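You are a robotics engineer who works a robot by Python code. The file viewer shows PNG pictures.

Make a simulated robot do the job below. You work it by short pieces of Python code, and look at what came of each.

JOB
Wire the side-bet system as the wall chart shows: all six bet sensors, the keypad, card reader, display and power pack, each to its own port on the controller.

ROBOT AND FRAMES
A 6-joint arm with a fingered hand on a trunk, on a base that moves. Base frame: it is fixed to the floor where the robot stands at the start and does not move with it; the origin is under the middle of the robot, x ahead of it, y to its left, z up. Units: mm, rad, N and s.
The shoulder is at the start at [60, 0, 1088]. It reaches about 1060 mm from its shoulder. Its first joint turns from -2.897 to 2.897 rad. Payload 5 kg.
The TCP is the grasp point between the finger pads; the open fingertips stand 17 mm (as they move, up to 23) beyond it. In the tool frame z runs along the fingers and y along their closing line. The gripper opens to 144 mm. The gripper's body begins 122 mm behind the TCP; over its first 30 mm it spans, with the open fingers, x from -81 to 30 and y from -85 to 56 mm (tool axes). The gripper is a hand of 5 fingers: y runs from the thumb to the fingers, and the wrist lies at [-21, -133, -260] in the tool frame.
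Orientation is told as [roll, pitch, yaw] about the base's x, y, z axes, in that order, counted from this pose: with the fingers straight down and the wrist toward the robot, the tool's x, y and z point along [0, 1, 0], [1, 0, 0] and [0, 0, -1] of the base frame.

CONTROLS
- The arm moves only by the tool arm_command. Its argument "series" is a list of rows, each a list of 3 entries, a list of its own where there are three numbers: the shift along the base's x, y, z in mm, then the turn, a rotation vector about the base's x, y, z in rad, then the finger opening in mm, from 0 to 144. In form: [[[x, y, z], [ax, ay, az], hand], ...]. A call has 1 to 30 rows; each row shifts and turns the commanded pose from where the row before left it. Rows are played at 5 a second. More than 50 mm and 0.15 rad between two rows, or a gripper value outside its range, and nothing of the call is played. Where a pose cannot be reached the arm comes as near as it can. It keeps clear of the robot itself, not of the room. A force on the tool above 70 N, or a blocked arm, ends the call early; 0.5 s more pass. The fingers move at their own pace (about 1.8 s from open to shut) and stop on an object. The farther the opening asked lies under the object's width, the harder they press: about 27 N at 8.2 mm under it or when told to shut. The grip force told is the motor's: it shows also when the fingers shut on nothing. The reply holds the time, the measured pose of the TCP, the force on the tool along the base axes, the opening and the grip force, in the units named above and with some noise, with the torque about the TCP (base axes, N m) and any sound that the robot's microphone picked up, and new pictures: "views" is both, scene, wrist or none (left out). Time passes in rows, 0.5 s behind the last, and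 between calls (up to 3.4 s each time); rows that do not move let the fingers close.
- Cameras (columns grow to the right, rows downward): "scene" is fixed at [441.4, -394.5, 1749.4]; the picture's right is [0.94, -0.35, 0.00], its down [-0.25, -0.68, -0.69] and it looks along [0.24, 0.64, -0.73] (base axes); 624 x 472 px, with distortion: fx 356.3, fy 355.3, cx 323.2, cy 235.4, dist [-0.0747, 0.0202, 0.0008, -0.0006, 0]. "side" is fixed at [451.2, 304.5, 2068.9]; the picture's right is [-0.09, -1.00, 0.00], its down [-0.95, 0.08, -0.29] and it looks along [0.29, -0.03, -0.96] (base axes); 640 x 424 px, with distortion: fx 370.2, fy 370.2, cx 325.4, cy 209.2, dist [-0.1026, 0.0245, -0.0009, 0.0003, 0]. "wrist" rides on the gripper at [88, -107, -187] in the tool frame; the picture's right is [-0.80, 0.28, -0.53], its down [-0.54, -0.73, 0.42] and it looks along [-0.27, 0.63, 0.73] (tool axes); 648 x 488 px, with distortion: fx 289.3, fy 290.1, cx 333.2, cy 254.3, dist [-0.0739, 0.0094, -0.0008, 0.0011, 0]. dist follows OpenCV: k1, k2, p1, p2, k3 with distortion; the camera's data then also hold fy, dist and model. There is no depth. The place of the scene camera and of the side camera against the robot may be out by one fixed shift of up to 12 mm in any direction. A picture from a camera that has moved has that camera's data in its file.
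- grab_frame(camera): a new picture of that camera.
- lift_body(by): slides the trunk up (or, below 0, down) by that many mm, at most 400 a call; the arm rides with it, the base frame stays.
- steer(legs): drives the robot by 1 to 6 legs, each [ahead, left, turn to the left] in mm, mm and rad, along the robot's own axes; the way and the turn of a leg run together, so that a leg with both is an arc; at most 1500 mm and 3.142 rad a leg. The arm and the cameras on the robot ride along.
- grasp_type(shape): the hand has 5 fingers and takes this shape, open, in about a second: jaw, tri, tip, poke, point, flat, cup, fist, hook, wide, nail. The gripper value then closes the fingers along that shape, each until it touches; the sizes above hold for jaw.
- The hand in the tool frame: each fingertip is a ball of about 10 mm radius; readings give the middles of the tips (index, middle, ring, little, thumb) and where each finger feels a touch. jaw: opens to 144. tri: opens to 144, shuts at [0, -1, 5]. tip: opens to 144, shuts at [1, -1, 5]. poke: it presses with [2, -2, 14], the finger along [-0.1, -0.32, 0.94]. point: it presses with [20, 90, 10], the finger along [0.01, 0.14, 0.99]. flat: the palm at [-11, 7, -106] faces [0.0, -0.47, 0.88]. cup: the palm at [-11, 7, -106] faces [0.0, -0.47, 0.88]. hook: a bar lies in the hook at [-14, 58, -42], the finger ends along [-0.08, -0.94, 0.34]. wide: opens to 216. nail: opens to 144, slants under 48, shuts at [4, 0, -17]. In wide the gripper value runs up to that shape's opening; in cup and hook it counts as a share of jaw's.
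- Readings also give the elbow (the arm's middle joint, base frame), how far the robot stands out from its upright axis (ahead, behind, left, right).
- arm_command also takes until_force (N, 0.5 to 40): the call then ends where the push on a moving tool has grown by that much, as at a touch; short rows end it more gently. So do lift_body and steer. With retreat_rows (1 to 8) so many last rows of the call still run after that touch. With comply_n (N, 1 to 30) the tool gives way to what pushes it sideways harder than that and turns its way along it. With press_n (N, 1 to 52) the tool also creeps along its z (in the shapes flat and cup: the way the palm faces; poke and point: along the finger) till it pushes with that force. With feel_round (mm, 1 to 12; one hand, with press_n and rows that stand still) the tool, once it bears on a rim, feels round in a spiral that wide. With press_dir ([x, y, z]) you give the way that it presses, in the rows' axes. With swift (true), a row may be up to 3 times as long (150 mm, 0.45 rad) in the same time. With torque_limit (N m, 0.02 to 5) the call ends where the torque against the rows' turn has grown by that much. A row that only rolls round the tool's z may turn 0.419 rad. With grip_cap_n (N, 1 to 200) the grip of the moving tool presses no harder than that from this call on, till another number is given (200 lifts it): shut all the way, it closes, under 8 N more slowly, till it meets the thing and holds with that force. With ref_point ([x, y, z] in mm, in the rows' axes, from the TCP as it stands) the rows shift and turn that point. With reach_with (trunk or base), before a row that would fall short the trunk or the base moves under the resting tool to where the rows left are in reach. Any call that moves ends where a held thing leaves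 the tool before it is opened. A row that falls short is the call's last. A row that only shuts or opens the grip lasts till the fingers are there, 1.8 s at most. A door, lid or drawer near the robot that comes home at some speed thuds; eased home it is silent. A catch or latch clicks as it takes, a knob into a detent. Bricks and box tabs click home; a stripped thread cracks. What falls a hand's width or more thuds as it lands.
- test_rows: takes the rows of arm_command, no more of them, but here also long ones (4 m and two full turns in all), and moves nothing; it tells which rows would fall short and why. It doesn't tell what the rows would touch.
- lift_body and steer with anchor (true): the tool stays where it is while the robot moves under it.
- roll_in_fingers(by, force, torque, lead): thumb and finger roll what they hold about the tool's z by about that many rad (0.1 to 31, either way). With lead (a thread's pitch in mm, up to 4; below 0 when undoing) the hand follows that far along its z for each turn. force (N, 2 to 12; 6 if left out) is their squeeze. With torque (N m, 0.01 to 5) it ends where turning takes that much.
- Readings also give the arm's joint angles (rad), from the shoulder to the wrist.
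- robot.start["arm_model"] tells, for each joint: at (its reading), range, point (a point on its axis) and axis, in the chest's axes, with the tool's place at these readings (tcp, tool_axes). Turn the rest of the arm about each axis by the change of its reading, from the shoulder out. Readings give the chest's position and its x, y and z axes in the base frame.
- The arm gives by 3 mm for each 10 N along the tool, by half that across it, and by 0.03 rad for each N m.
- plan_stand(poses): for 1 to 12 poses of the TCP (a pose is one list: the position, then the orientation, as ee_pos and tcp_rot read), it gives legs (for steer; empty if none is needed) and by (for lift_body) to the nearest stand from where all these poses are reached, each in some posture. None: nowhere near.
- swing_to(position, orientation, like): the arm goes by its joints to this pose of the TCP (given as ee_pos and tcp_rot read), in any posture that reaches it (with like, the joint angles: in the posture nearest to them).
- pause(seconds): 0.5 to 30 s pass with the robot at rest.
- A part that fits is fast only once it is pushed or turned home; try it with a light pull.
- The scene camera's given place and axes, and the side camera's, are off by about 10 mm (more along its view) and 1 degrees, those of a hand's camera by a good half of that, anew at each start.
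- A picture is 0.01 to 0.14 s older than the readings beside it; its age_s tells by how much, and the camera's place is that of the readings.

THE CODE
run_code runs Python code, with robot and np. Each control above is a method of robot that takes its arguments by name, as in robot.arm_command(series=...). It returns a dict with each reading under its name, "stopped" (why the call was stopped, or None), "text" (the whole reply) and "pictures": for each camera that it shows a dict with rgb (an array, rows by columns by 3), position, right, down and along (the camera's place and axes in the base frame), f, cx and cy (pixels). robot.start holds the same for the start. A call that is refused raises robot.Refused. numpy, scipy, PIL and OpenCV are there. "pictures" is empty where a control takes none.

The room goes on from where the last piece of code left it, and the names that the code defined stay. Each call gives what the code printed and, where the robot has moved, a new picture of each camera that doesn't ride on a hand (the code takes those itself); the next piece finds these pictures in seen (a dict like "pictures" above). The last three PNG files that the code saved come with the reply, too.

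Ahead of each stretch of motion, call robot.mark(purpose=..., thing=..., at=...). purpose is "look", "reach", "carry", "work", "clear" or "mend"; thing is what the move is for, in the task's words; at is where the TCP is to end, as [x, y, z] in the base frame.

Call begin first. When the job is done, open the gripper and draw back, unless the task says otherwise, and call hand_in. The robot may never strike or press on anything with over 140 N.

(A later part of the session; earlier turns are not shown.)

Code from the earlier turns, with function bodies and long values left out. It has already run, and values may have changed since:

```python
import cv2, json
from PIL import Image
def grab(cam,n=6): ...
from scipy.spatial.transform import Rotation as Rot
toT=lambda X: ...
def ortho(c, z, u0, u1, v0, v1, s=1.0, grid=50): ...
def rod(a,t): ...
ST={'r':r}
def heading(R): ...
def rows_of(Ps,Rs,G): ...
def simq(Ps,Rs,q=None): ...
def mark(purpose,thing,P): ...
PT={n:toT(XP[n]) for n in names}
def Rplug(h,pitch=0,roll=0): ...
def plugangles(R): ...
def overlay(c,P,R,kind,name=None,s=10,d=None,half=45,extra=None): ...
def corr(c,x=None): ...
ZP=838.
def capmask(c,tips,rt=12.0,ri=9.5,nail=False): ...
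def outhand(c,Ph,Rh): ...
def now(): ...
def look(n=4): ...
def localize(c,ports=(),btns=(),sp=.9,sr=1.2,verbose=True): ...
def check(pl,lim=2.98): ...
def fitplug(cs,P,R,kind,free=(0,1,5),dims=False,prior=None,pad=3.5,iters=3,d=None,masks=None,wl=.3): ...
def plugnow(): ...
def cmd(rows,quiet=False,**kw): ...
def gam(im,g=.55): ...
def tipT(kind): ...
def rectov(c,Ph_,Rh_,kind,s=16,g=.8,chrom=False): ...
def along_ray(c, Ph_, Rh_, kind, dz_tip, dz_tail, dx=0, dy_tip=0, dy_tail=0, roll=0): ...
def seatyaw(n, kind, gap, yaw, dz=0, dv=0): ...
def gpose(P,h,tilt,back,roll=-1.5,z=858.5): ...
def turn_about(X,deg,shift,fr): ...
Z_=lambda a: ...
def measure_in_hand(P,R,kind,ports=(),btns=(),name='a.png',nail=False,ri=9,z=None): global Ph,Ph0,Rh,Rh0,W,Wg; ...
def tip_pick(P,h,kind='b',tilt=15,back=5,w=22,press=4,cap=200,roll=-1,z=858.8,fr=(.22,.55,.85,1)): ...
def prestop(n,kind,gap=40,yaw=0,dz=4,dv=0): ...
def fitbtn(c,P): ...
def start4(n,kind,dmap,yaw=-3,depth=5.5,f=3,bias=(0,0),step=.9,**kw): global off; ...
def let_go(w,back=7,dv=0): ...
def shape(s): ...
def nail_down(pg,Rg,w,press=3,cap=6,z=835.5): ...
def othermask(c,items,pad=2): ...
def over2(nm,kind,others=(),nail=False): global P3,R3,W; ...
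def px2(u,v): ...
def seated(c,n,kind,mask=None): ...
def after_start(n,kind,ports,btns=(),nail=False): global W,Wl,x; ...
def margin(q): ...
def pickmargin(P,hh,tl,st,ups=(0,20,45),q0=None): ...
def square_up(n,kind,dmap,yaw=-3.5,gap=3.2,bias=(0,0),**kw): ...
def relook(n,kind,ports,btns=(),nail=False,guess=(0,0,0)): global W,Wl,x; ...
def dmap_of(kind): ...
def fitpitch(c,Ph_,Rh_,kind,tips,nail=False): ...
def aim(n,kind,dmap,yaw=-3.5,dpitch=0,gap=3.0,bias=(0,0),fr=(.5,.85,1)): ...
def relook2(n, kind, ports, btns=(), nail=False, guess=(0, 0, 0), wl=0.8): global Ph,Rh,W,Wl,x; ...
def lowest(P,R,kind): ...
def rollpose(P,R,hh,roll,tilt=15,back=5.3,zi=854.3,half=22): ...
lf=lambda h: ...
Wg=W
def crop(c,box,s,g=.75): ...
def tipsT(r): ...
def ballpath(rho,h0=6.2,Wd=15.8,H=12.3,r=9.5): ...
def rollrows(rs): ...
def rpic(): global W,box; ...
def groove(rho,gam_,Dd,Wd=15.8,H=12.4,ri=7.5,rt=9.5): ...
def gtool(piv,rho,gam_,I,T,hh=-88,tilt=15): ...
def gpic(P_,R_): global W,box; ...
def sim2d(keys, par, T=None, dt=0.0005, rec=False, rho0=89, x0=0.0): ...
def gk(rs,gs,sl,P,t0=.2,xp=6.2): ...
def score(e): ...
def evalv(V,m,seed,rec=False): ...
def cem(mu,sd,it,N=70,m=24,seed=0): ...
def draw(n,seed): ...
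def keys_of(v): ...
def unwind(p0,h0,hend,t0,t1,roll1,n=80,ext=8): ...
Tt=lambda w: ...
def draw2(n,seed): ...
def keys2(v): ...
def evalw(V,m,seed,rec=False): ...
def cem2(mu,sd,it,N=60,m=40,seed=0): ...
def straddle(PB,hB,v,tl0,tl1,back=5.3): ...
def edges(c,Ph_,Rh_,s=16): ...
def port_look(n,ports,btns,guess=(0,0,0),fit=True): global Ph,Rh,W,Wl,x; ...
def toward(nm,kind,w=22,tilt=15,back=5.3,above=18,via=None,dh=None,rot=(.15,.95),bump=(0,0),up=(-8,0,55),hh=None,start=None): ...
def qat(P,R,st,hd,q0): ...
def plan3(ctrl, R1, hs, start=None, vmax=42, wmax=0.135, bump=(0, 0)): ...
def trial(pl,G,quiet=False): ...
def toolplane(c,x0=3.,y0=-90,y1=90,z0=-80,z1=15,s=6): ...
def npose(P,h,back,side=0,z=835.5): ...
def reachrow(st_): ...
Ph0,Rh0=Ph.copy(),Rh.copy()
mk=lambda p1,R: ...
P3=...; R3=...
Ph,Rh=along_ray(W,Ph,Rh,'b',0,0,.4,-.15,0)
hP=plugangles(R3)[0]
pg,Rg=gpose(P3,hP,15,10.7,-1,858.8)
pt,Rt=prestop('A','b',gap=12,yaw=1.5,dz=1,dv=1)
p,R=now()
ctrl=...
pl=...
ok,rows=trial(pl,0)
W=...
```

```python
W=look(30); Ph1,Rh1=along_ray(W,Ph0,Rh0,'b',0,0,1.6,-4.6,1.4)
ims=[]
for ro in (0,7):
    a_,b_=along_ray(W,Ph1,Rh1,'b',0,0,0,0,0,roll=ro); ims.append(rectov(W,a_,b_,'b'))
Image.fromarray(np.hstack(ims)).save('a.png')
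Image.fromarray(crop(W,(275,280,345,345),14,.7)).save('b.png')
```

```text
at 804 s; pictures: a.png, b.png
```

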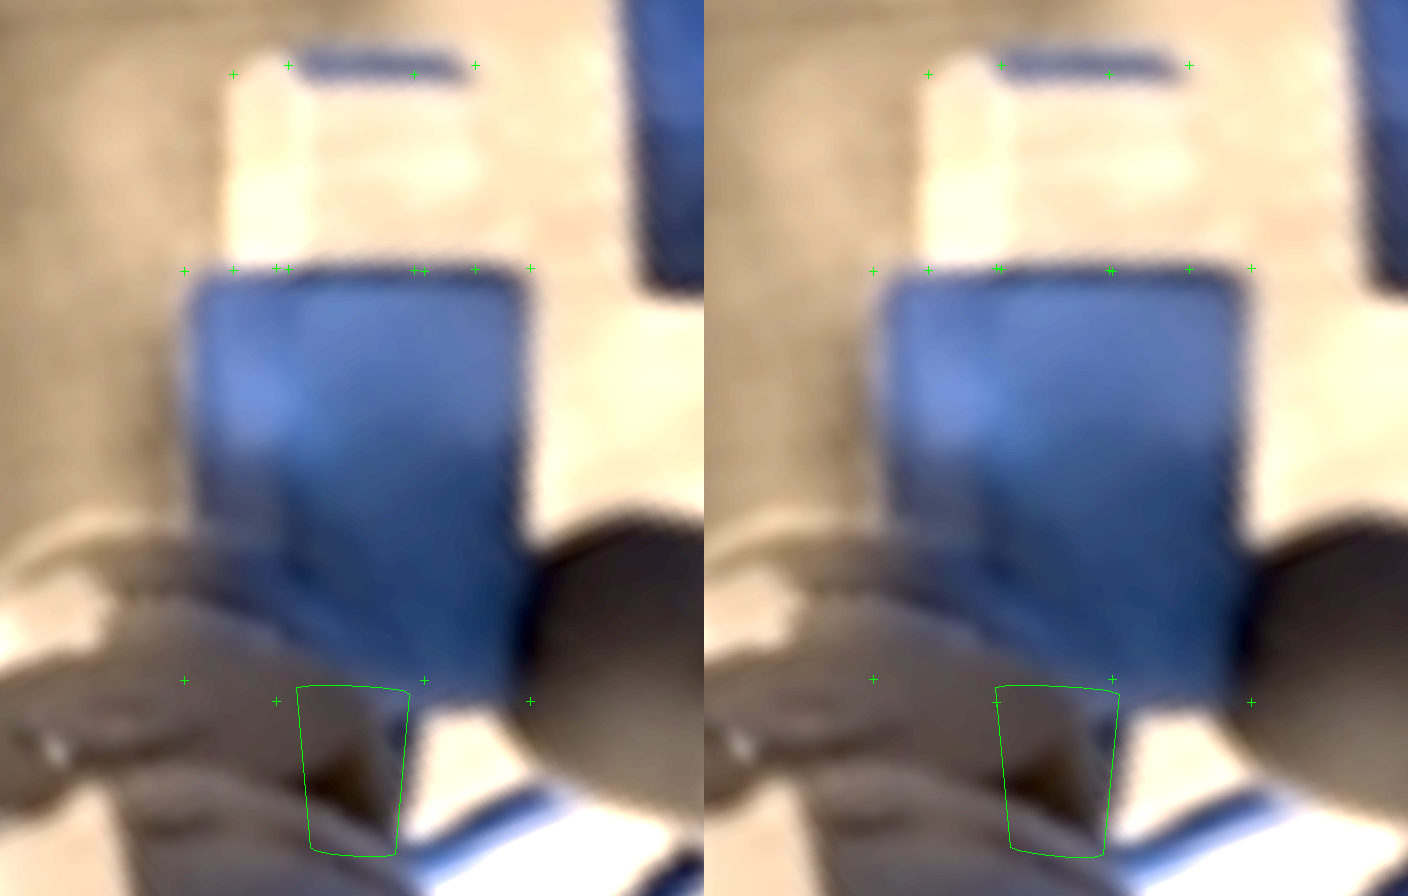

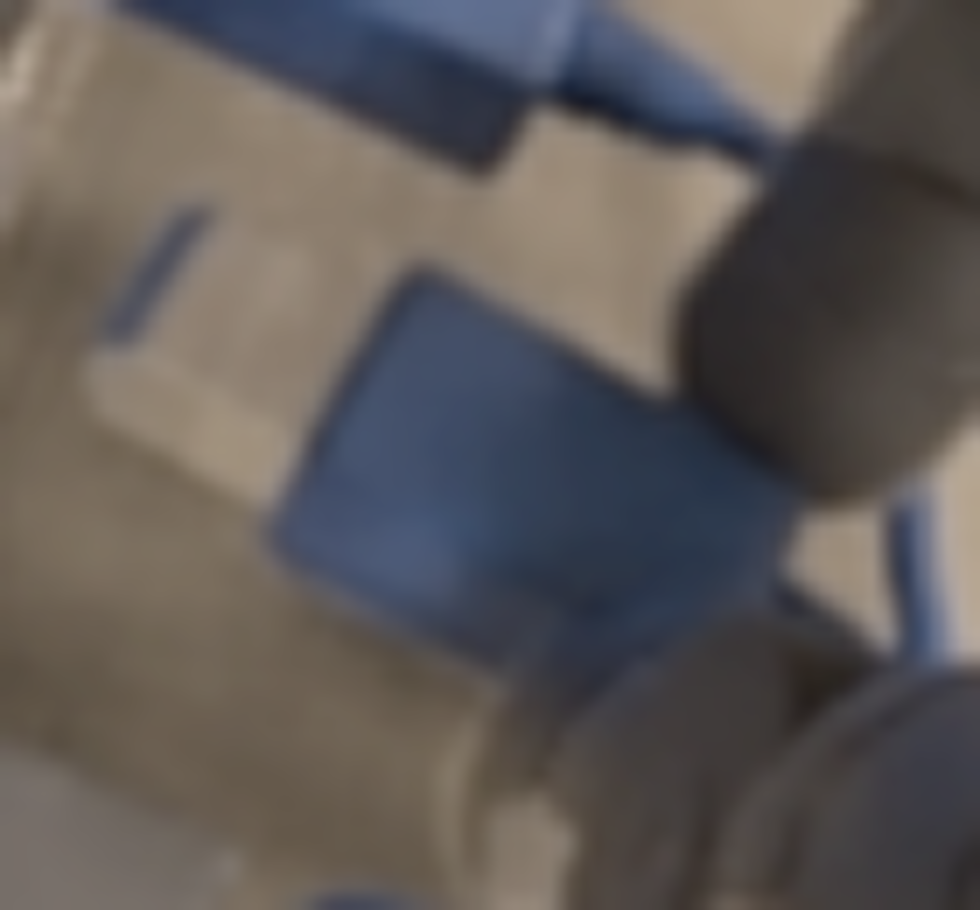

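```python
Ph,Rh=along_ray(W,Ph1,Rh1,'b',0,0,.1,.1,0,roll=6.5)
W=look(20); Wl,x=localize(W,['CR','KP'],[],sp=1.2); P_,R_=outhand(Wl,Ph,Rh); print('tip-port',(P_+R_@[25.65,0,0]-PT['A']).round(2),plugangles(R_).round(1),dmap_of('b').round(2))
Wl,x=localize(W,['CR'],[],sp=1.2); P_,R_=outhand(Wl,Ph,Rh); print('tip-port',(P_+R_@[25.65,0,0]-PT['A']).round(2),plugangles(R_).round(1),dmap_of('b').round(2))
ims=[]
for n_,k_,dp in (('B','b',-11),('C','b',-11),('U1','g',-9)):
    P_,R_,d_,e_=fitplug(Wl,seatyaw(n_,k_,dp,0),Rplug(0),k_,iters=2,masks=[capmask(Wl,ST['r']['fingertips'])|othermask(Wl,[(*outhand(Wl,Ph,Rh),'b')],2)]); print(n_,(P_-seatyaw(n_,k_,dp,0)).round(2),plugangles(R_).round(1),e_); ims.append(overlay(Wl,P_,R_,k_,s=6))
h_=min(i.shape[0] for i in ims); Image.fromarray(np.hstack([i[:h_] for i in ims])).save('b.png')
for k in (0,4): print('ball in plug frame',(Rh.T@(np.array(ST['r']['fingertips'][k])-Ph)).round(1))
```

```text
loc [-0.04 -0.16  0.07  0.09 -0.01 -0.13] {'CR': [0.3, 0.3], 'KP': [-0.1, -0.2]}
tip-port [-10.16  -4.14   0.18] [-6.3 -0.1  6.5] [-0.04 -0.16  0.07]
loc [-0.24 -0.05 -0.06  0.01 -0.01 -0.05] {'CR': [0.1, 0.1]}
tip-port [-10.36  -4.03   0.06] [-6.3 -0.1  6.5] [-0.24 -0.05 -0.06]
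B [3.72 0.94 0.  ] [-0.8 -0.   0. ] 1.370859487519453
C [ 2.72 -0.86  0.  ] [ 1.9 -0.   0. ] 1.2594845434047364
U1 [4.21 0.4  0.  ] [-0.6 -0.   0. ] 3.2254897045113626
ball in plug frame [ -6.5 -14.6   5.8]
ball in plug frame [-13.3  13.9   2.9]
at 804 s; pictures: b.png
```

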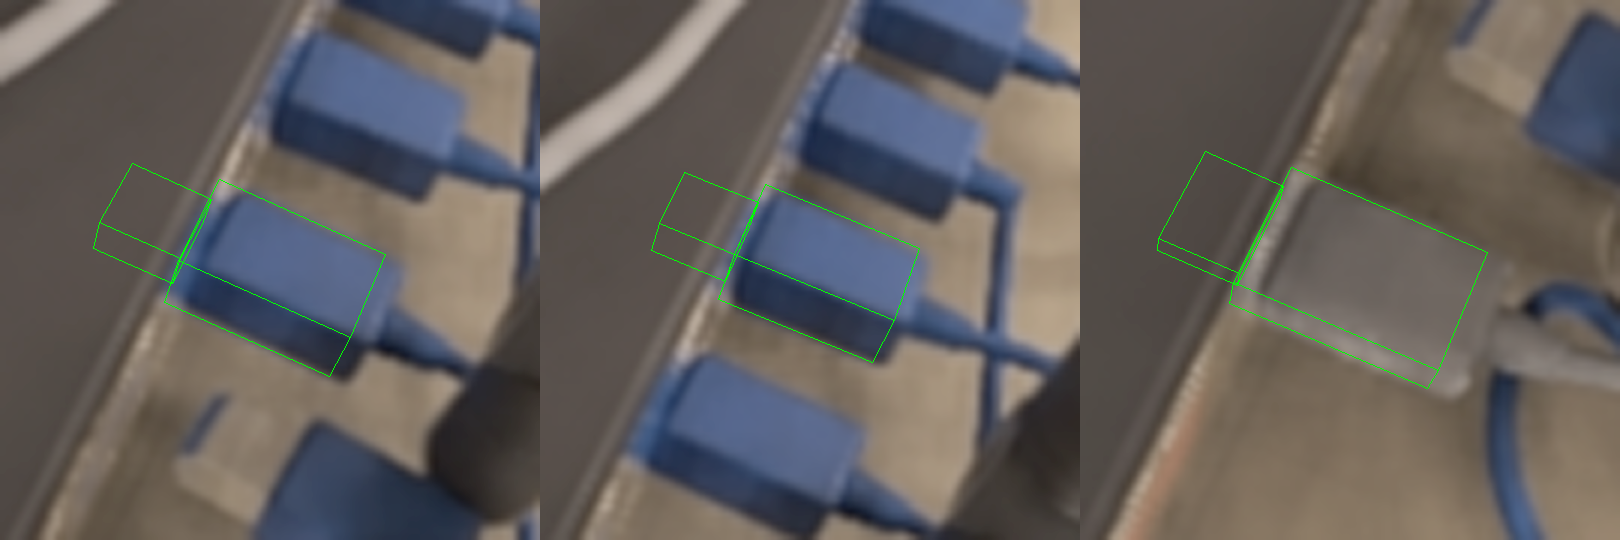

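```python
def aim2(n,kind,dmap,yaw=0,pitch=0,roll=0,gap=3.5,bias=(0,0),fr=(.3,.65,.9,1)):
    Tk=tipT(kind); Rp=plugnow()[1]; d=PT[n]+[-gap,bias[0],bias[1]]-(Tk+dmap); p,R=now()
    rv=Rot.from_matrix(Rplug(yaw,pitch,roll)@Rp.T).as_rotvec(); Ps=[p];Rs=[R]
    for f in fr:
        Q=Rot.from_rotvec(rv*f).as_matrix(); f2=min(1,f*1.2); Ps.append(Tk+d*[f,f2,f2]+Q@(p-Tk)); Rs.append(Q@R)
    print('   move tip',d.round(2),'turn',np.degrees(rv).round(1),'tcp to',Ps[-1].round(1)); return rows_of(np.array(Ps),np.array(Rs),[0]*len(Ps))
mark('carry','Seat 3 lead plug to port A',now()[0]+[7,0,0])
r=cmd(aim2('A','b',dmap_of('b'),yaw=0,roll=.5,gap=3.5,bias=(.4,-.1)))
port_look('A',['CR'],[],fit=False); print(r['fingertips'][0],r['fingertips'][4])
Image.fromarray(crop(W,(255,245,365,375),8,.7)).save('b.png')
```

```text
move tip [ 6.86  4.43 -0.16] turn [-6.   0.3  6.3] tcp to [828.  121.6 886.8]
t 805.4 stop None | tcp [827.98 122.   886.63] h 7.49 z-axis [15.21 -5.13] | [0.8, -0.3, -0.1] [0.0, 0.01, 0.0] 9.7 12.2 q [-0.17  0.13  1.99 -1.28  1.24  1.88]
    ['touch: [[2.1, 7.3, 5.8], -, -, -, [2.1, -8.5, 4.8]]', "joints allow a turn about the tool's z of: [2.443, -1.222]"]
loc [-0.75 -0.5   0.87 -0.09 -0.14 -0.17] {'CR': [0.1, -0.1]}
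tip-port [-4.3   1.24  0.87] [-0.2  0.2  0.5] [-0.75 -0.51  0.87]
{'front': [288, 285, 285, 279, 277, 276, 275, 279], 'left': [185, 182, 183], 'right': [525, 527, 528, 528]} 12.2 [[2.1, 7.3, 5.8], None, None, None, [2.1, -8.5, 4.8]]
[2.0, 13.9, 6.0] [2.1, -16.6, 4.2]
at 805 s; pictures: scene, side, a.png, b.png
```

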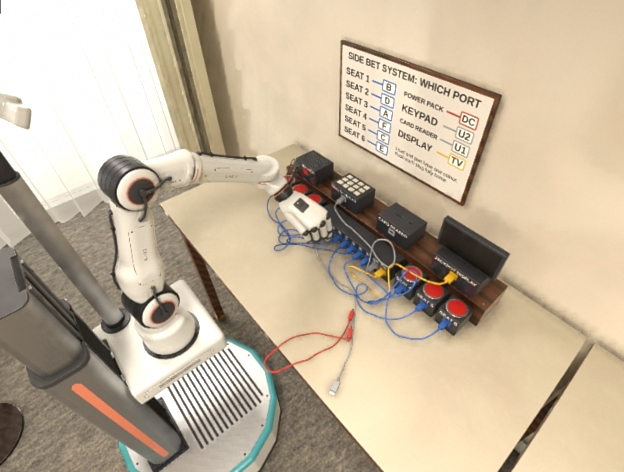

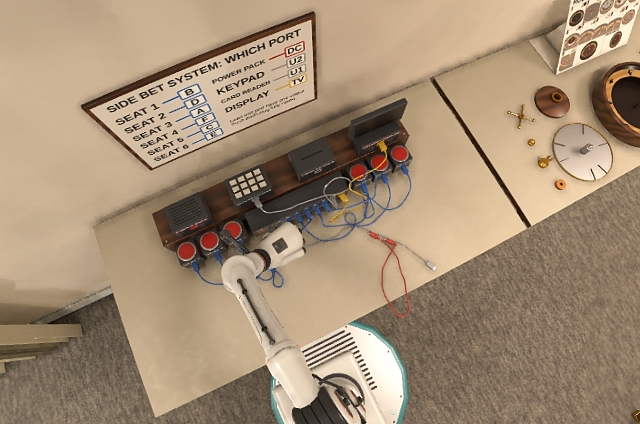

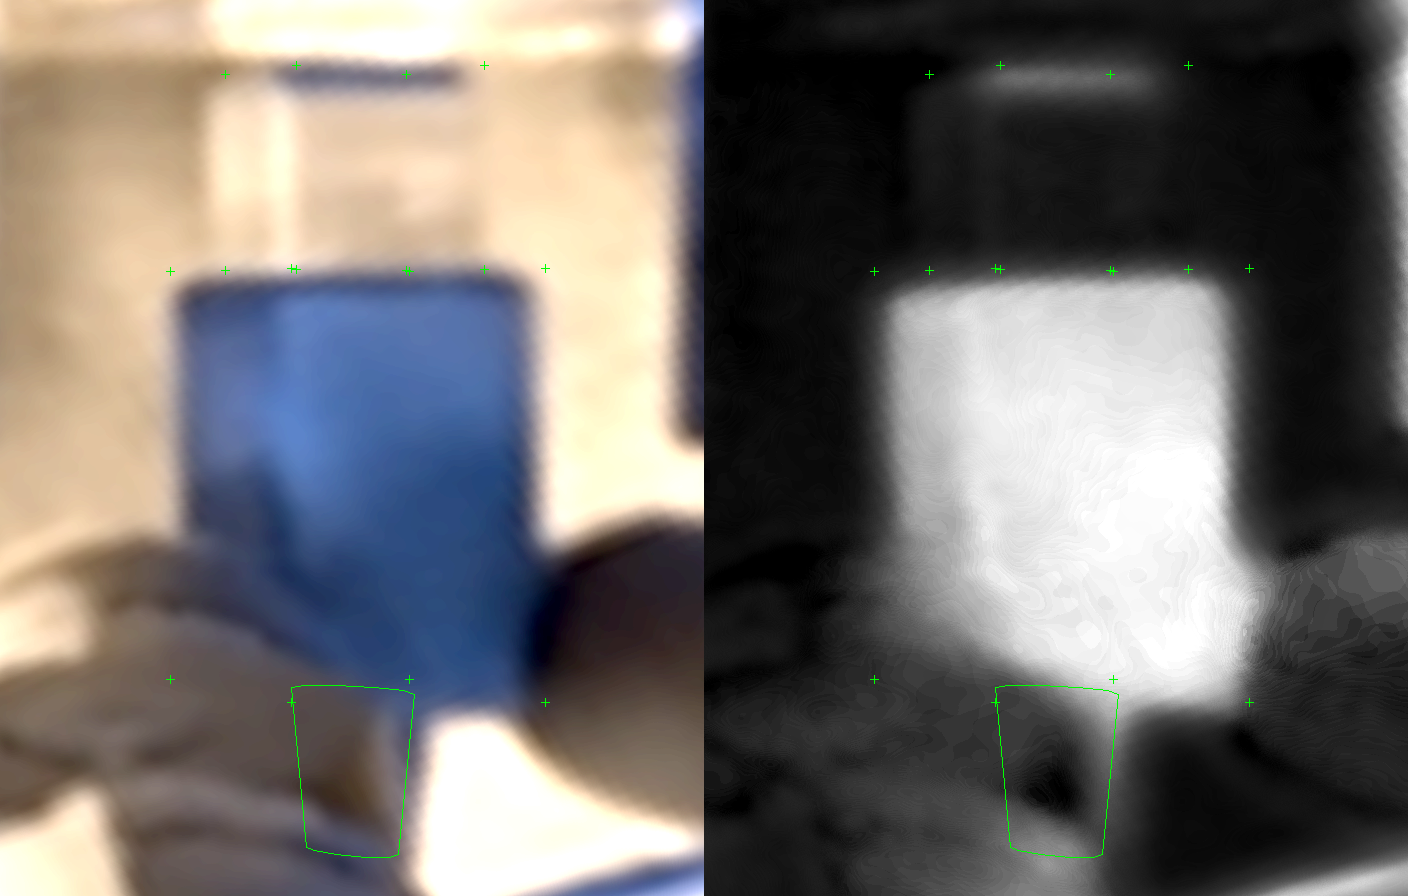

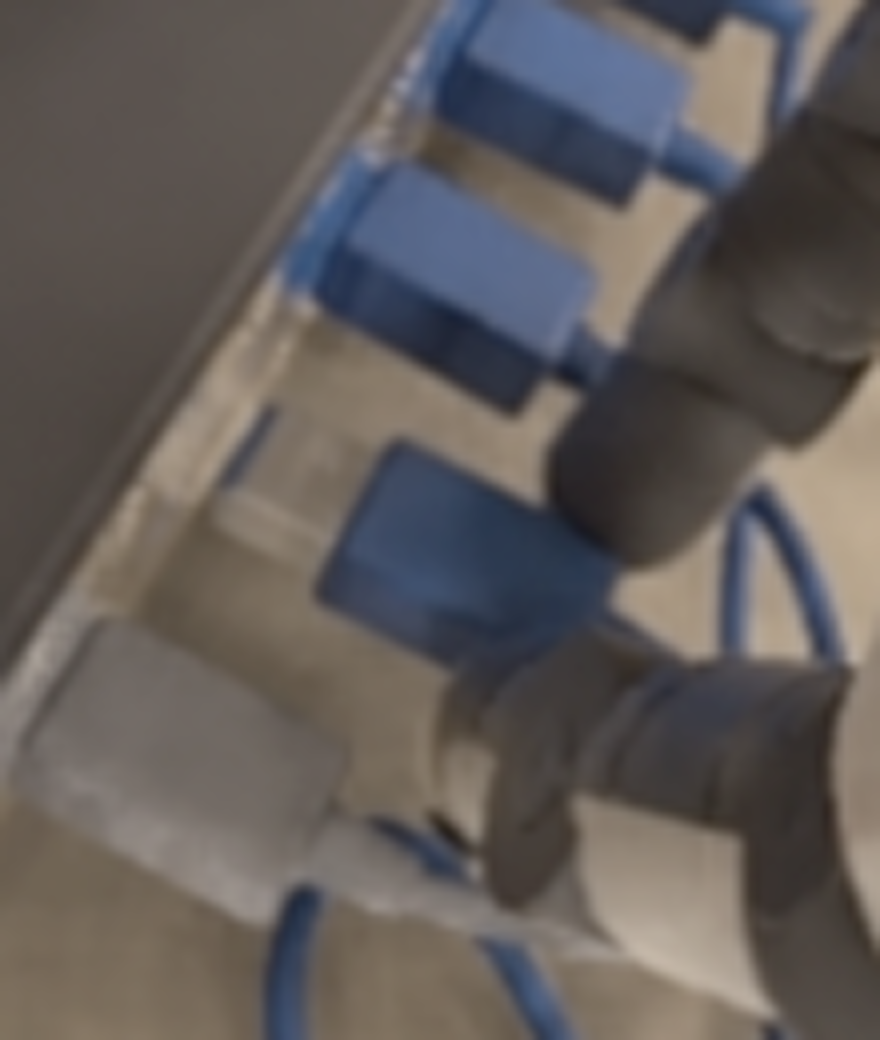

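```python
Ph,Rh=along_ray(W,Ph,Rh,'b',0,0,-.6,.9,-.7,roll=-2)
Image.fromarray(np.hstack([rectov(W,Ph,Rh,'b'),rectov(W,Ph,Rh,'b',chrom=True)])).save('a.png')
Wl,x=localize(W,['CR','KP'],[],sp=1.2); dm=(dmap_of('b')+np.array([-.75,-.5,.87])+np.array([-.14,-.1,0]))/3; print(dmap_of('b'),dm)
mark('work','Seat 3 lead plug into port A',now()[0]+[11,0,0])
r=start4('A','b',dm,yaw=0,depth=6.5,f=4,bias=(.3,-.2),grip_cap_n=15)
after_start('A','b',['CR'],[]); print(r['touch'],r['torque'])
Image.fromarray(np.hstack([rectov(W,Ph,Rh,'b'),rectov(W,Ph,Rh,'b',chrom=True)])).save('b.png')
```

```text
loc [-0.38 -0.86  0.97  0.29 -0.12 -0.55] {'CR': [0.2, 0.2], 'KP': [-0.3, -1.2]}
[-0.38 -0.88  0.98] [-0.42 -0.49  0.62]
   tip-port [-4.6  2.2  0.6] yaw 2.0 first step [ 1.59 -1.86 -0.82]
t 808.1 stop stopped in row 11: the force on the tool changed by as much as was asked; the commanded pose now lies on the row's line, as far along as the tool got | tcp [835.09 121.42 885.74] h 5.50 z-axis [15.01 -5.65] | [-1.4, -2.9, 0.1] [-0.02, 0.03, -0.08] 11.7 12.6 q [-0.17  0.16  1.95 -1.28  1.27  1.88]
    ['touch: [[2.0, 9.5, 6.3], -, -, -, [-0.2, -8.6, 4.3]]', "joints allow a turn about the tool's z of: [2.443, -1.222]", "stopped in row 11: the force on the tool changed by as much as was asked; the commanded pose now lies on the row's line, as far along as the tool got"]
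   rows 13 force [-2.3 -2.2  0.1] tip-port [ 2.3 -0.9 -0.2] [2.4, 13.3, 5.9] [0.8, -16.4, 4.0]
loc [-0.67 -0.31  0.4  -0.05 -0.09 -0.14] {'CR': [0.7, -0.1]}
[[2.0, 9.5, 6.3], None, None, None, [-0.2, -8.6, 4.3]] [-0.02, 0.03, -0.08]
at 808 s; pictures: scene, side, a.png, c.png, b.png
```

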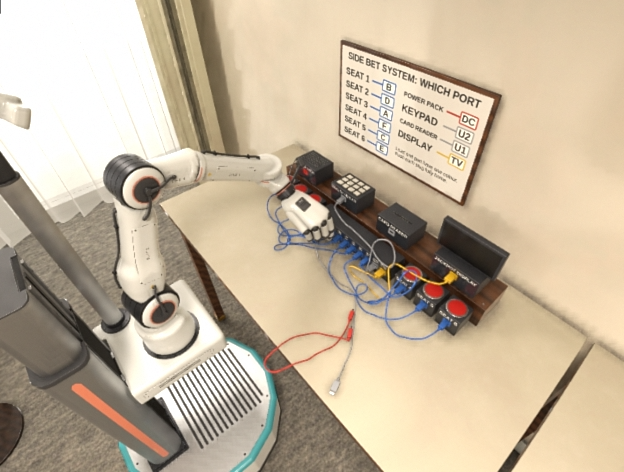

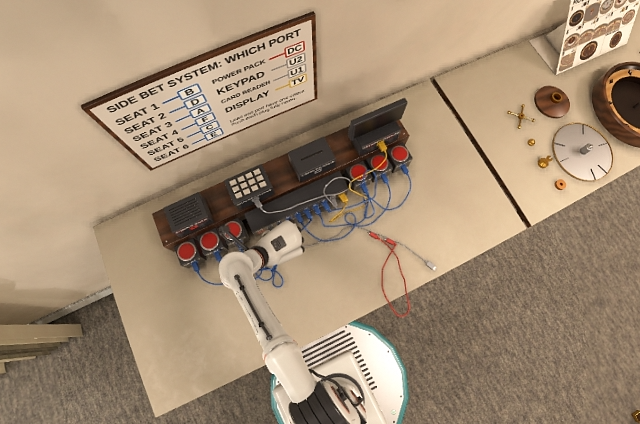

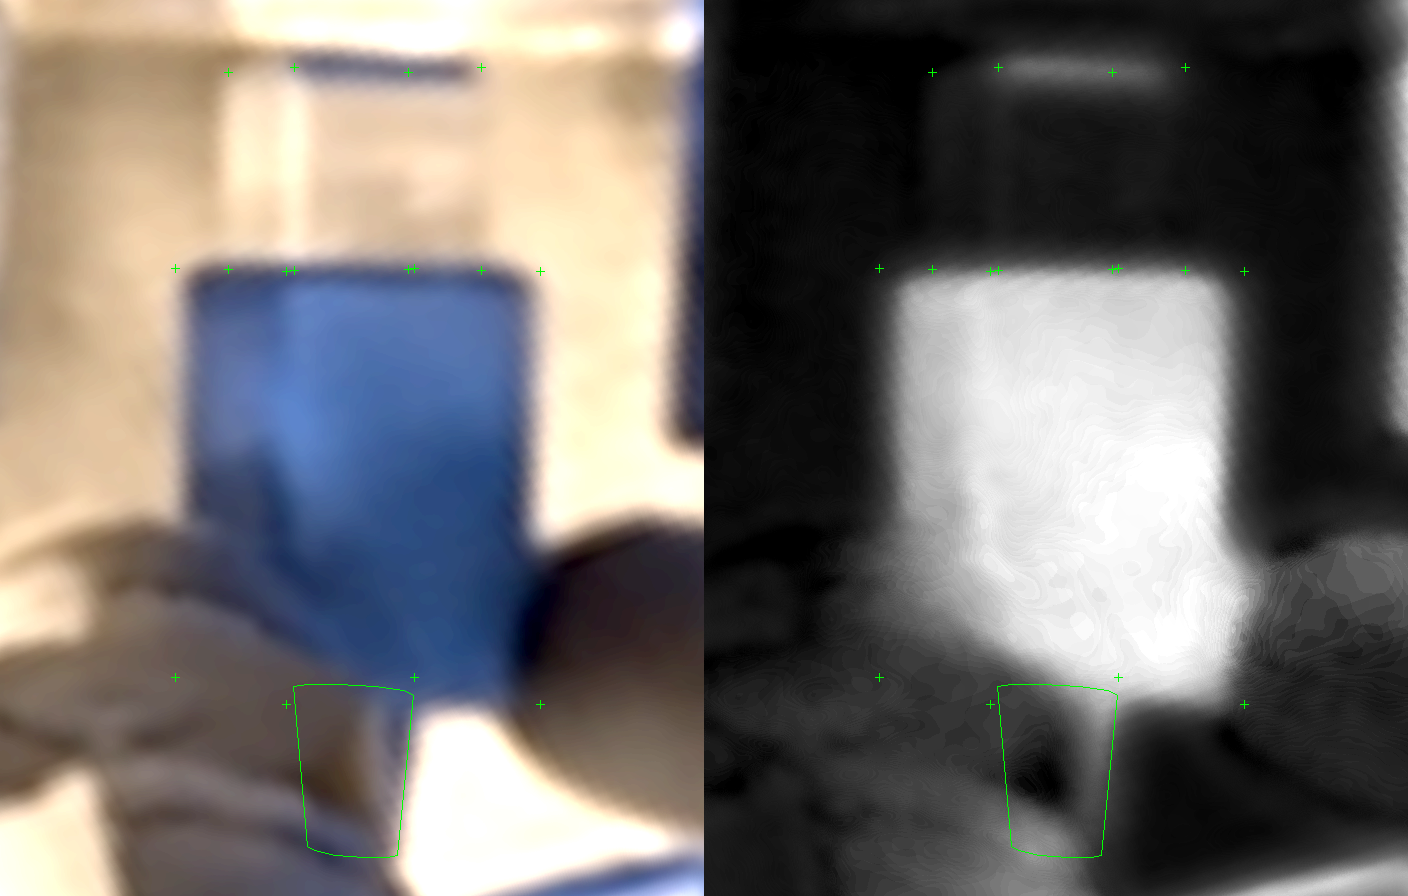

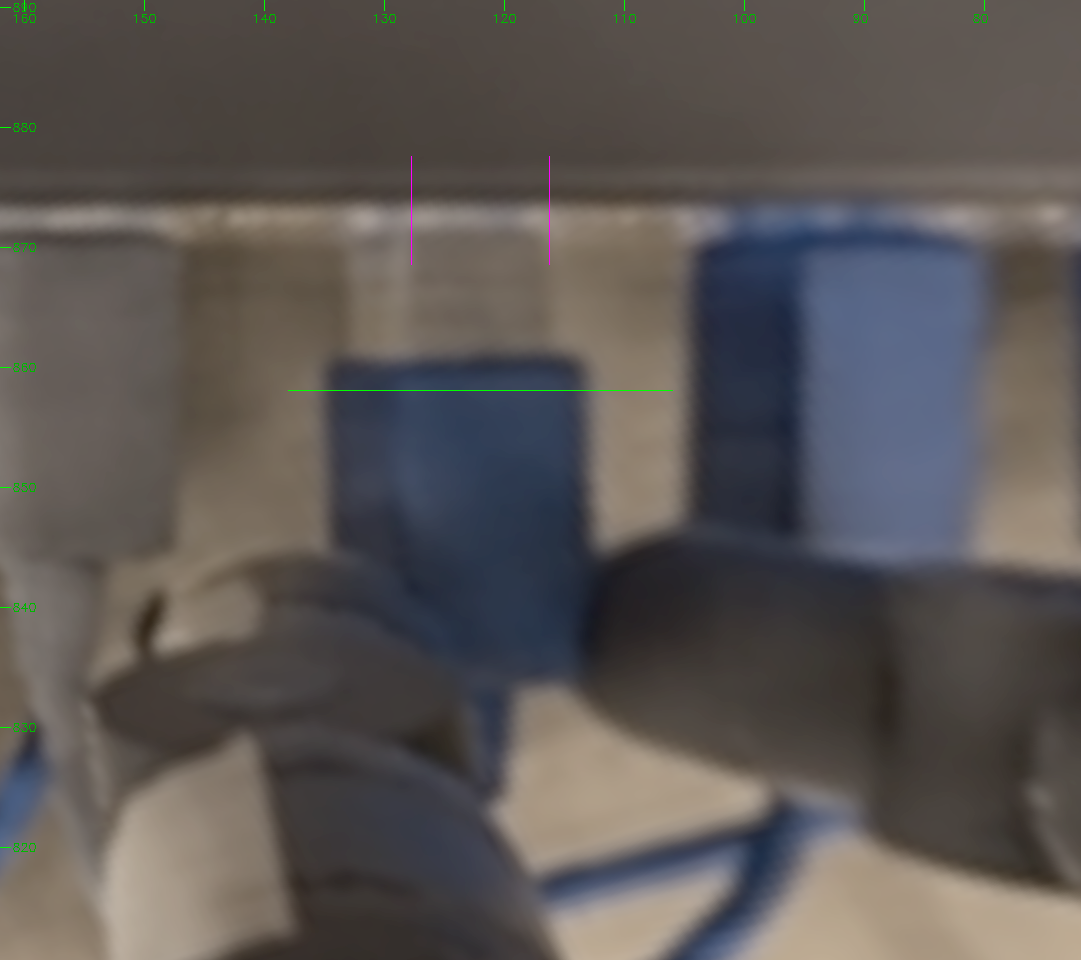

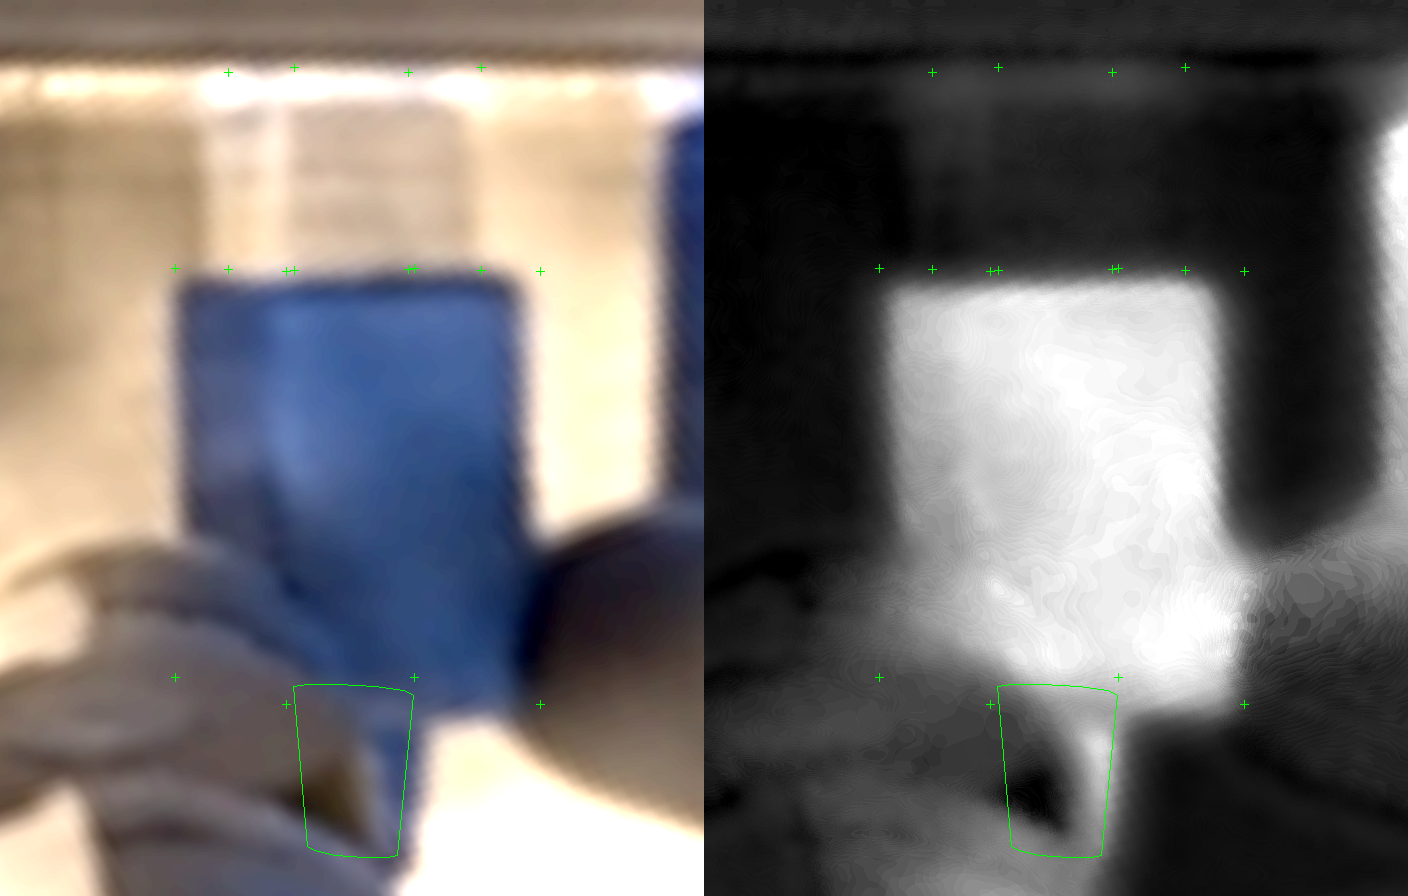

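```python
mark('work','Seat 3 lead plug into port A',now()[0]+[4,2,0])
p,R=now(); Ps,Rs=turn_about(p,-1.5,[0,1.9,0],[.5,.9,1,1,1,1]); Ps[1:,0]+=np.array([.5,1.3,2.3,3.3,4.3,5.2])
r=cmd(rows_of(Ps,Rs,[0]*7),until_force=7,grip_cap_n=20); print(toT(r['wrist_force']).round(1),r['touch'],r['torque'],r['fingertips'][0],r['fingertips'][4])
after_start('A','b',['CR'],[])
```

```text
t 809.5 stop stopped in row 5: the force on the tool changed by as much as was asked; the commanded pose now lies on the row's line, as far along as the tool got | tcp [834.02 122.76 885.73] h 3.99 z-axis [14.85 -6.05] | [-4.9, -2.8, 0.6] [-0.04, 0.01, -0.18] 11.3 19.8 q [-0.18  0.18  1.93 -1.28  1.31  1.88]
    ['touch: [[4.4, 10.7, 7.7], -, -, -, [2.5, -7.9, 4.1]]', "joints allow a turn about the tool's z of: [2.269, -1.222]", "stopped in row 5: the force on the tool changed by as much as was asked; the commanded pose now lies on the row's line, as far along as the tool got"]
[-5.6 -0.9  0.6] [[4.4, 10.7, 7.7], None, None, None, [2.5, -7.9, 4.1]] [-0.04, 0.01, -0.18] [4.2, 13.8, 6.5] [1.9, -17.0, 3.6]
loc [-0.64 -0.17  0.03  0.01 -0.05 -0.12] {'CR': [0.5, 0.1]}
at 810 s; pictures: scene, side, c.png
```

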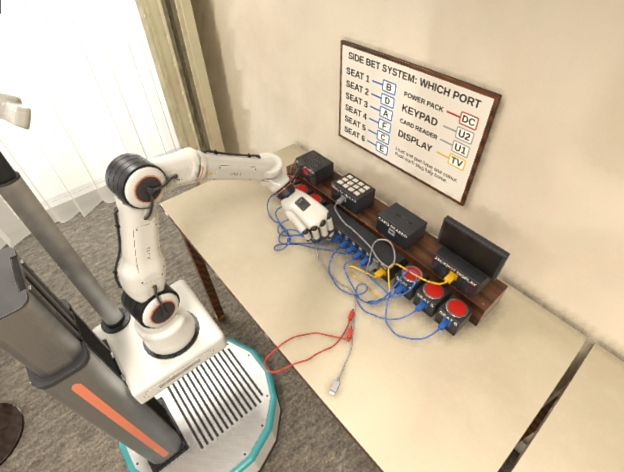

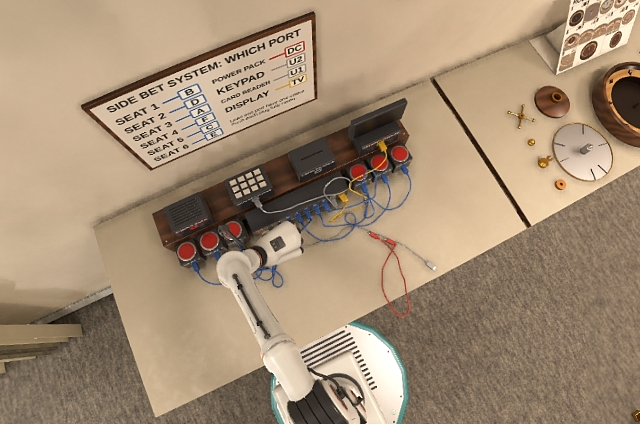

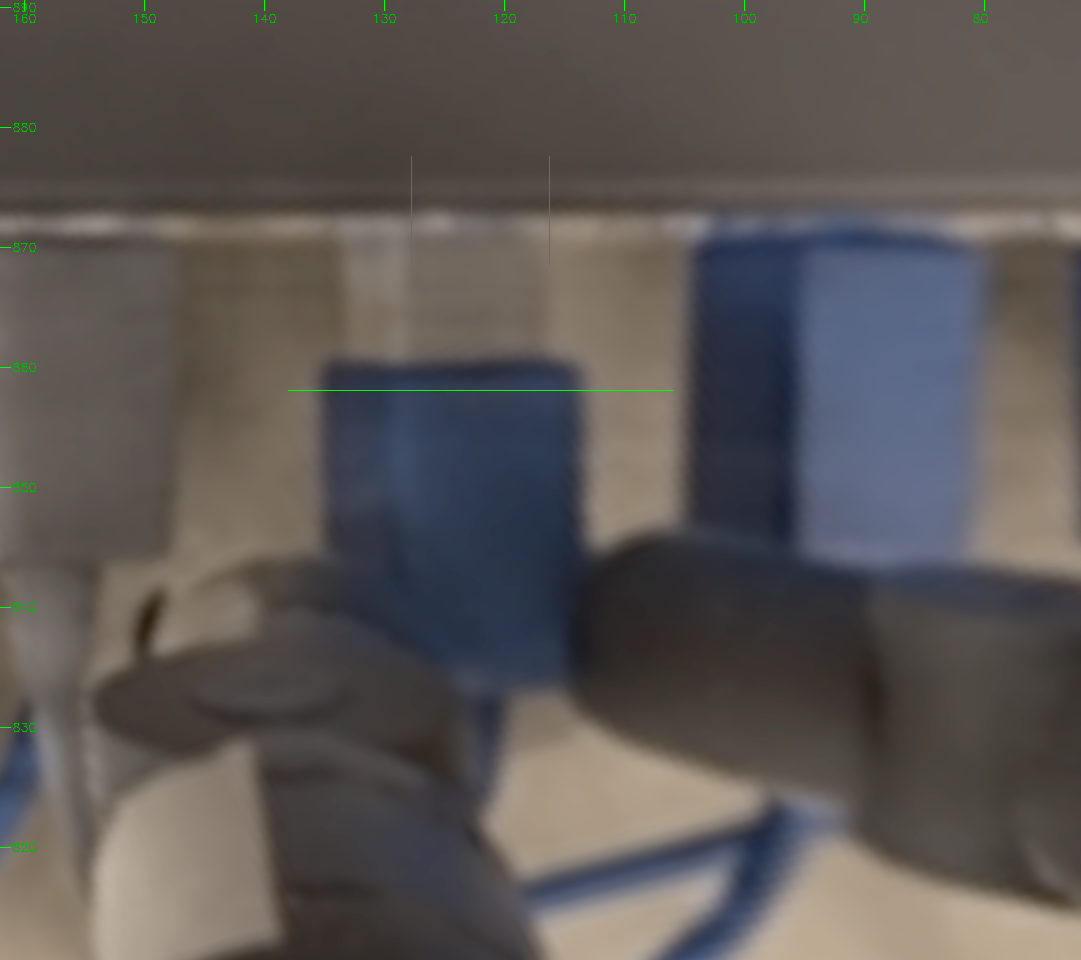

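```python
mark('mend','Seat 3 lead plug into port A',now()[0]+[4,1,3])
p,R=now(); X=PT['A']+[1.5,0,0]; pc=p+R@[2,-1.5,5]
Ps=[p];Rs=[R]
for f,du in ((0,-1.8),(.5,-2.2),(1,-1.6),(1,-.5),(1,.6),(1,1.7),(1,2.8),(1,3.9),(1,5)):
    Q1=Z_(-4.5*f); p_=pc+Q1@(p-pc); Q2=rod(np.array([0,1.,0]),np.radians(4.5*f)); p_=X+Q2@(p_-X)
    Ps.append(p_+[du,.5*f,0]); Rs.append(Q2@Q1@R)
Ps=np.array(Ps);Rs=np.array(Rs); print(Ps.round(1))
r=cmd(rows_of(Ps,Rs,[0]*len(Ps)),until_force=7,grip_cap_n=20); print(toT(r['wrist_force']).round(1),r['touch'],r['torque'],r['fingertips'][0],r['fingertips'][4])
after_start('A','b',['CR'],[])
```

```text
[[834.  122.8 885.7]
 [832.2 122.8 885.7]
 [832.1 123.1 887.3]
 [833.  123.5 888.8]
 [834.1 123.5 888.8]
 [835.2 123.5 888.8]
 [836.3 123.5 888.8]
 [837.4 123.5 888.8]
 [838.5 123.5 888.8]
 [839.6 123.5 888.8]]
t 811.6 stop stopped in row 8: the force on the tool changed by as much as was asked; the commanded pose now lies on the row's line, as far along as the tool got | tcp [834.49 123.57 888.74] h -0.57 z-axis [ 9.94 -7.2 ] | [-3.1, -2.4, 0.2] [0.0, 0.05, -0.08] 11.3 19.8 q [-0.18  0.25  1.81 -1.27  1.48  1.76]
    ['touch: [[3.8, 7.7, 6.3], -, -, -, [1.7, -7.5, 3.3]]', "joints allow a turn about the tool's z of: [2.269, -1.222]", "stopped in row 8: the force on the tool changed by as much as was asked; the commanded pose now lies on the row's line, as far along as the tool got"]
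[-3.8 -1.1  0.2] [[3.8, 7.7, 6.3], None, None, None, [1.7, -7.5, 3.3]] [0.0, 0.05, -0.08] [4.2, 13.8, 6.5] [0.6, -16.5, 3.7]
loc [-1.05 -0.2   0.12 -0.01 -0.07 -0.17] {'CR': [0.7, 0.1]}
at 812 s; pictures: scene, side, c.png
```

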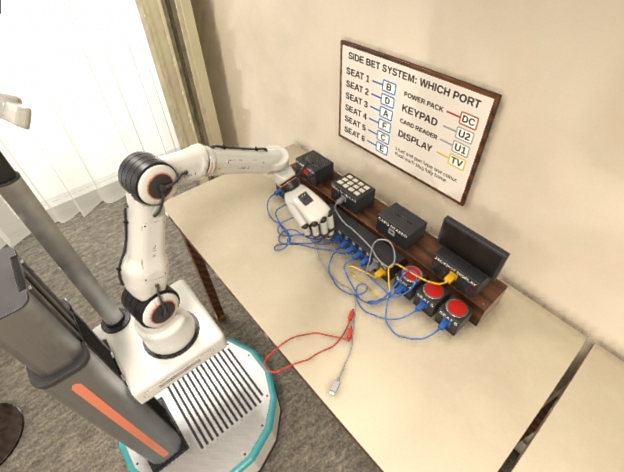

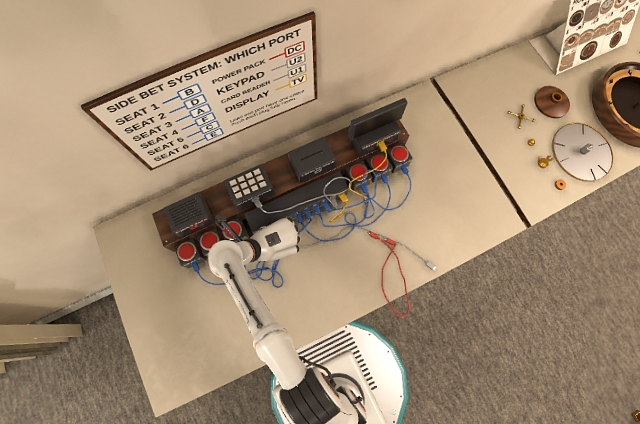

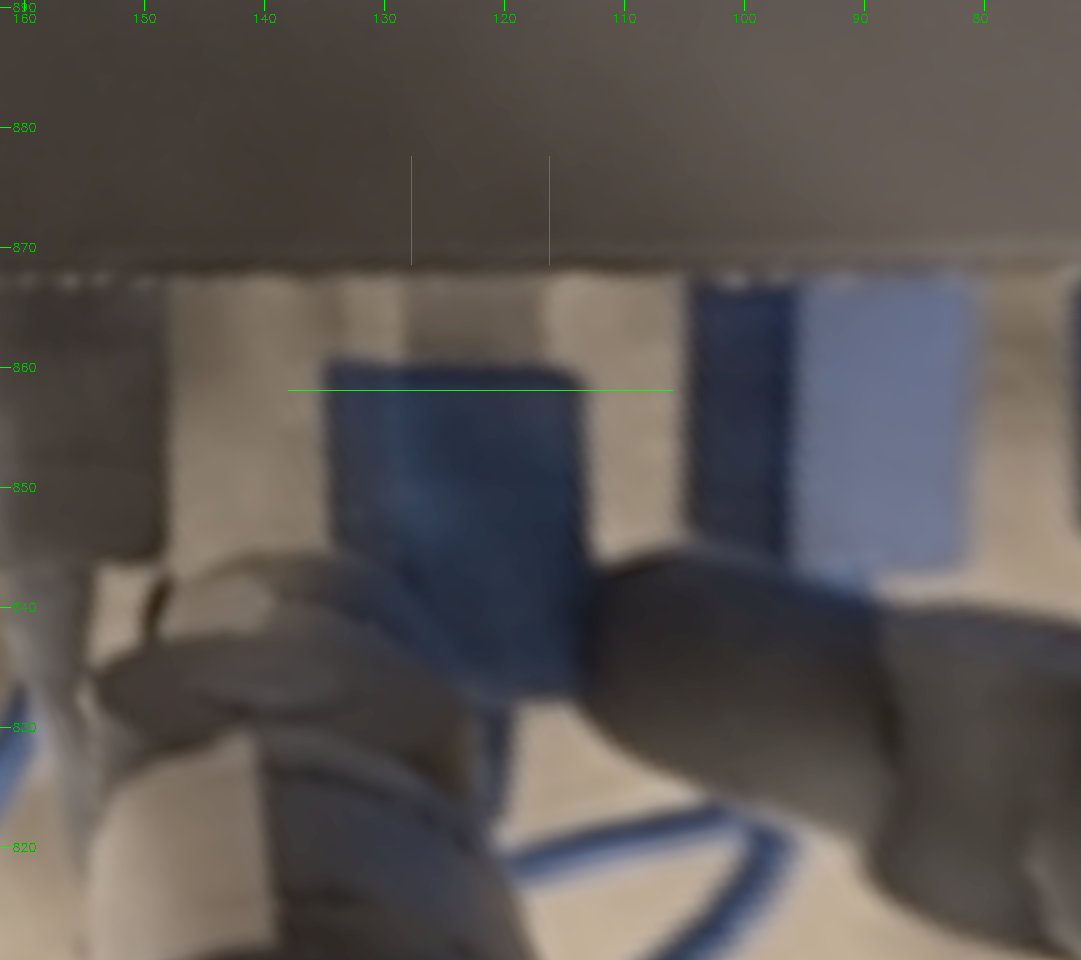

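```python
W_stop=W
p,R=now(); pc=p+R@[2,-1.5,5]; Ps=[p];Rs=[R]
for f,du in ((0,-2.5),(.4,-4.8),(1,-5.8)):
    Q2=rod(np.array([0,1.,0]),np.radians(-4.5*f)); Ps.append(pc+Q2@(p-pc)+[du,0,-.6*f]); Rs.append(Q2@R)
mark('mend','Seat 3 lead plug into port A',Ps[-1])
r=cmd(rows_of(np.array(Ps),np.array(Rs),[0]*4),grip_cap_n=15); print(r['fingertips'][0],r['fingertips'][4])
W=look(30); Wl,x=localize(W,['CR'],[],sp=1.2); P_,R_=outhand(Wl,Ph,Rh); print('tip-port',(P_+R_@[25.65,0,0]-PT['A']).round(2),plugangles(R_).round(1),dmap_of('b').round(2))
Image.fromarray(np.hstack([rectov(W,Ph,Rh,'b'),rectov(W,Ph,Rh,'b',chrom=True)])).save('a.png')
Image.fromarray(np.hstack([rectov(Wg,Ph0,Rh0,'b'),rectov(Wg,Ph0,Rh0,'b',chrom=True)])).save('b.png')
print({k:[int(x) for x in v] for k,v in edges(W,Ph,Rh).items()})
```

```text
t 812.6 stop None | tcp [827.91 124.13 887.58] h -0.57 z-axis [14.32 -7.19] | [0.3, -0.4, -0.8] [0.01, 0.05, -0.07] 11.4 6.3 q [-0.19  0.19  1.91 -1.28  1.39  1.9 ]
    ['touch: [[2.6, 6.7, 6.3], -, -, -, [2.5, -9.1, 4.2]]', "joints allow a turn about the tool's z of: [2.269, -1.396]"]
[0.7, 13.8, 5.8] [3.2, -18.0, 4.1]
loc [ 0.17 -0.17  0.63 -0.09 -0.06  0.01] {'CR': [0.0, -0.4]}
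tip-port [-4.28 -0.85  1.34] [-6.   0.2 -1.4] [ 0.17 -0.17  0.63]
{'front': [263, 261, 260, 258, 255, 260, 269, 273], 'left': [217, 212, 209], 'right': [550, 547, 543, 541]}
at 813 s; pictures: scene, side, a.png, b.png
```

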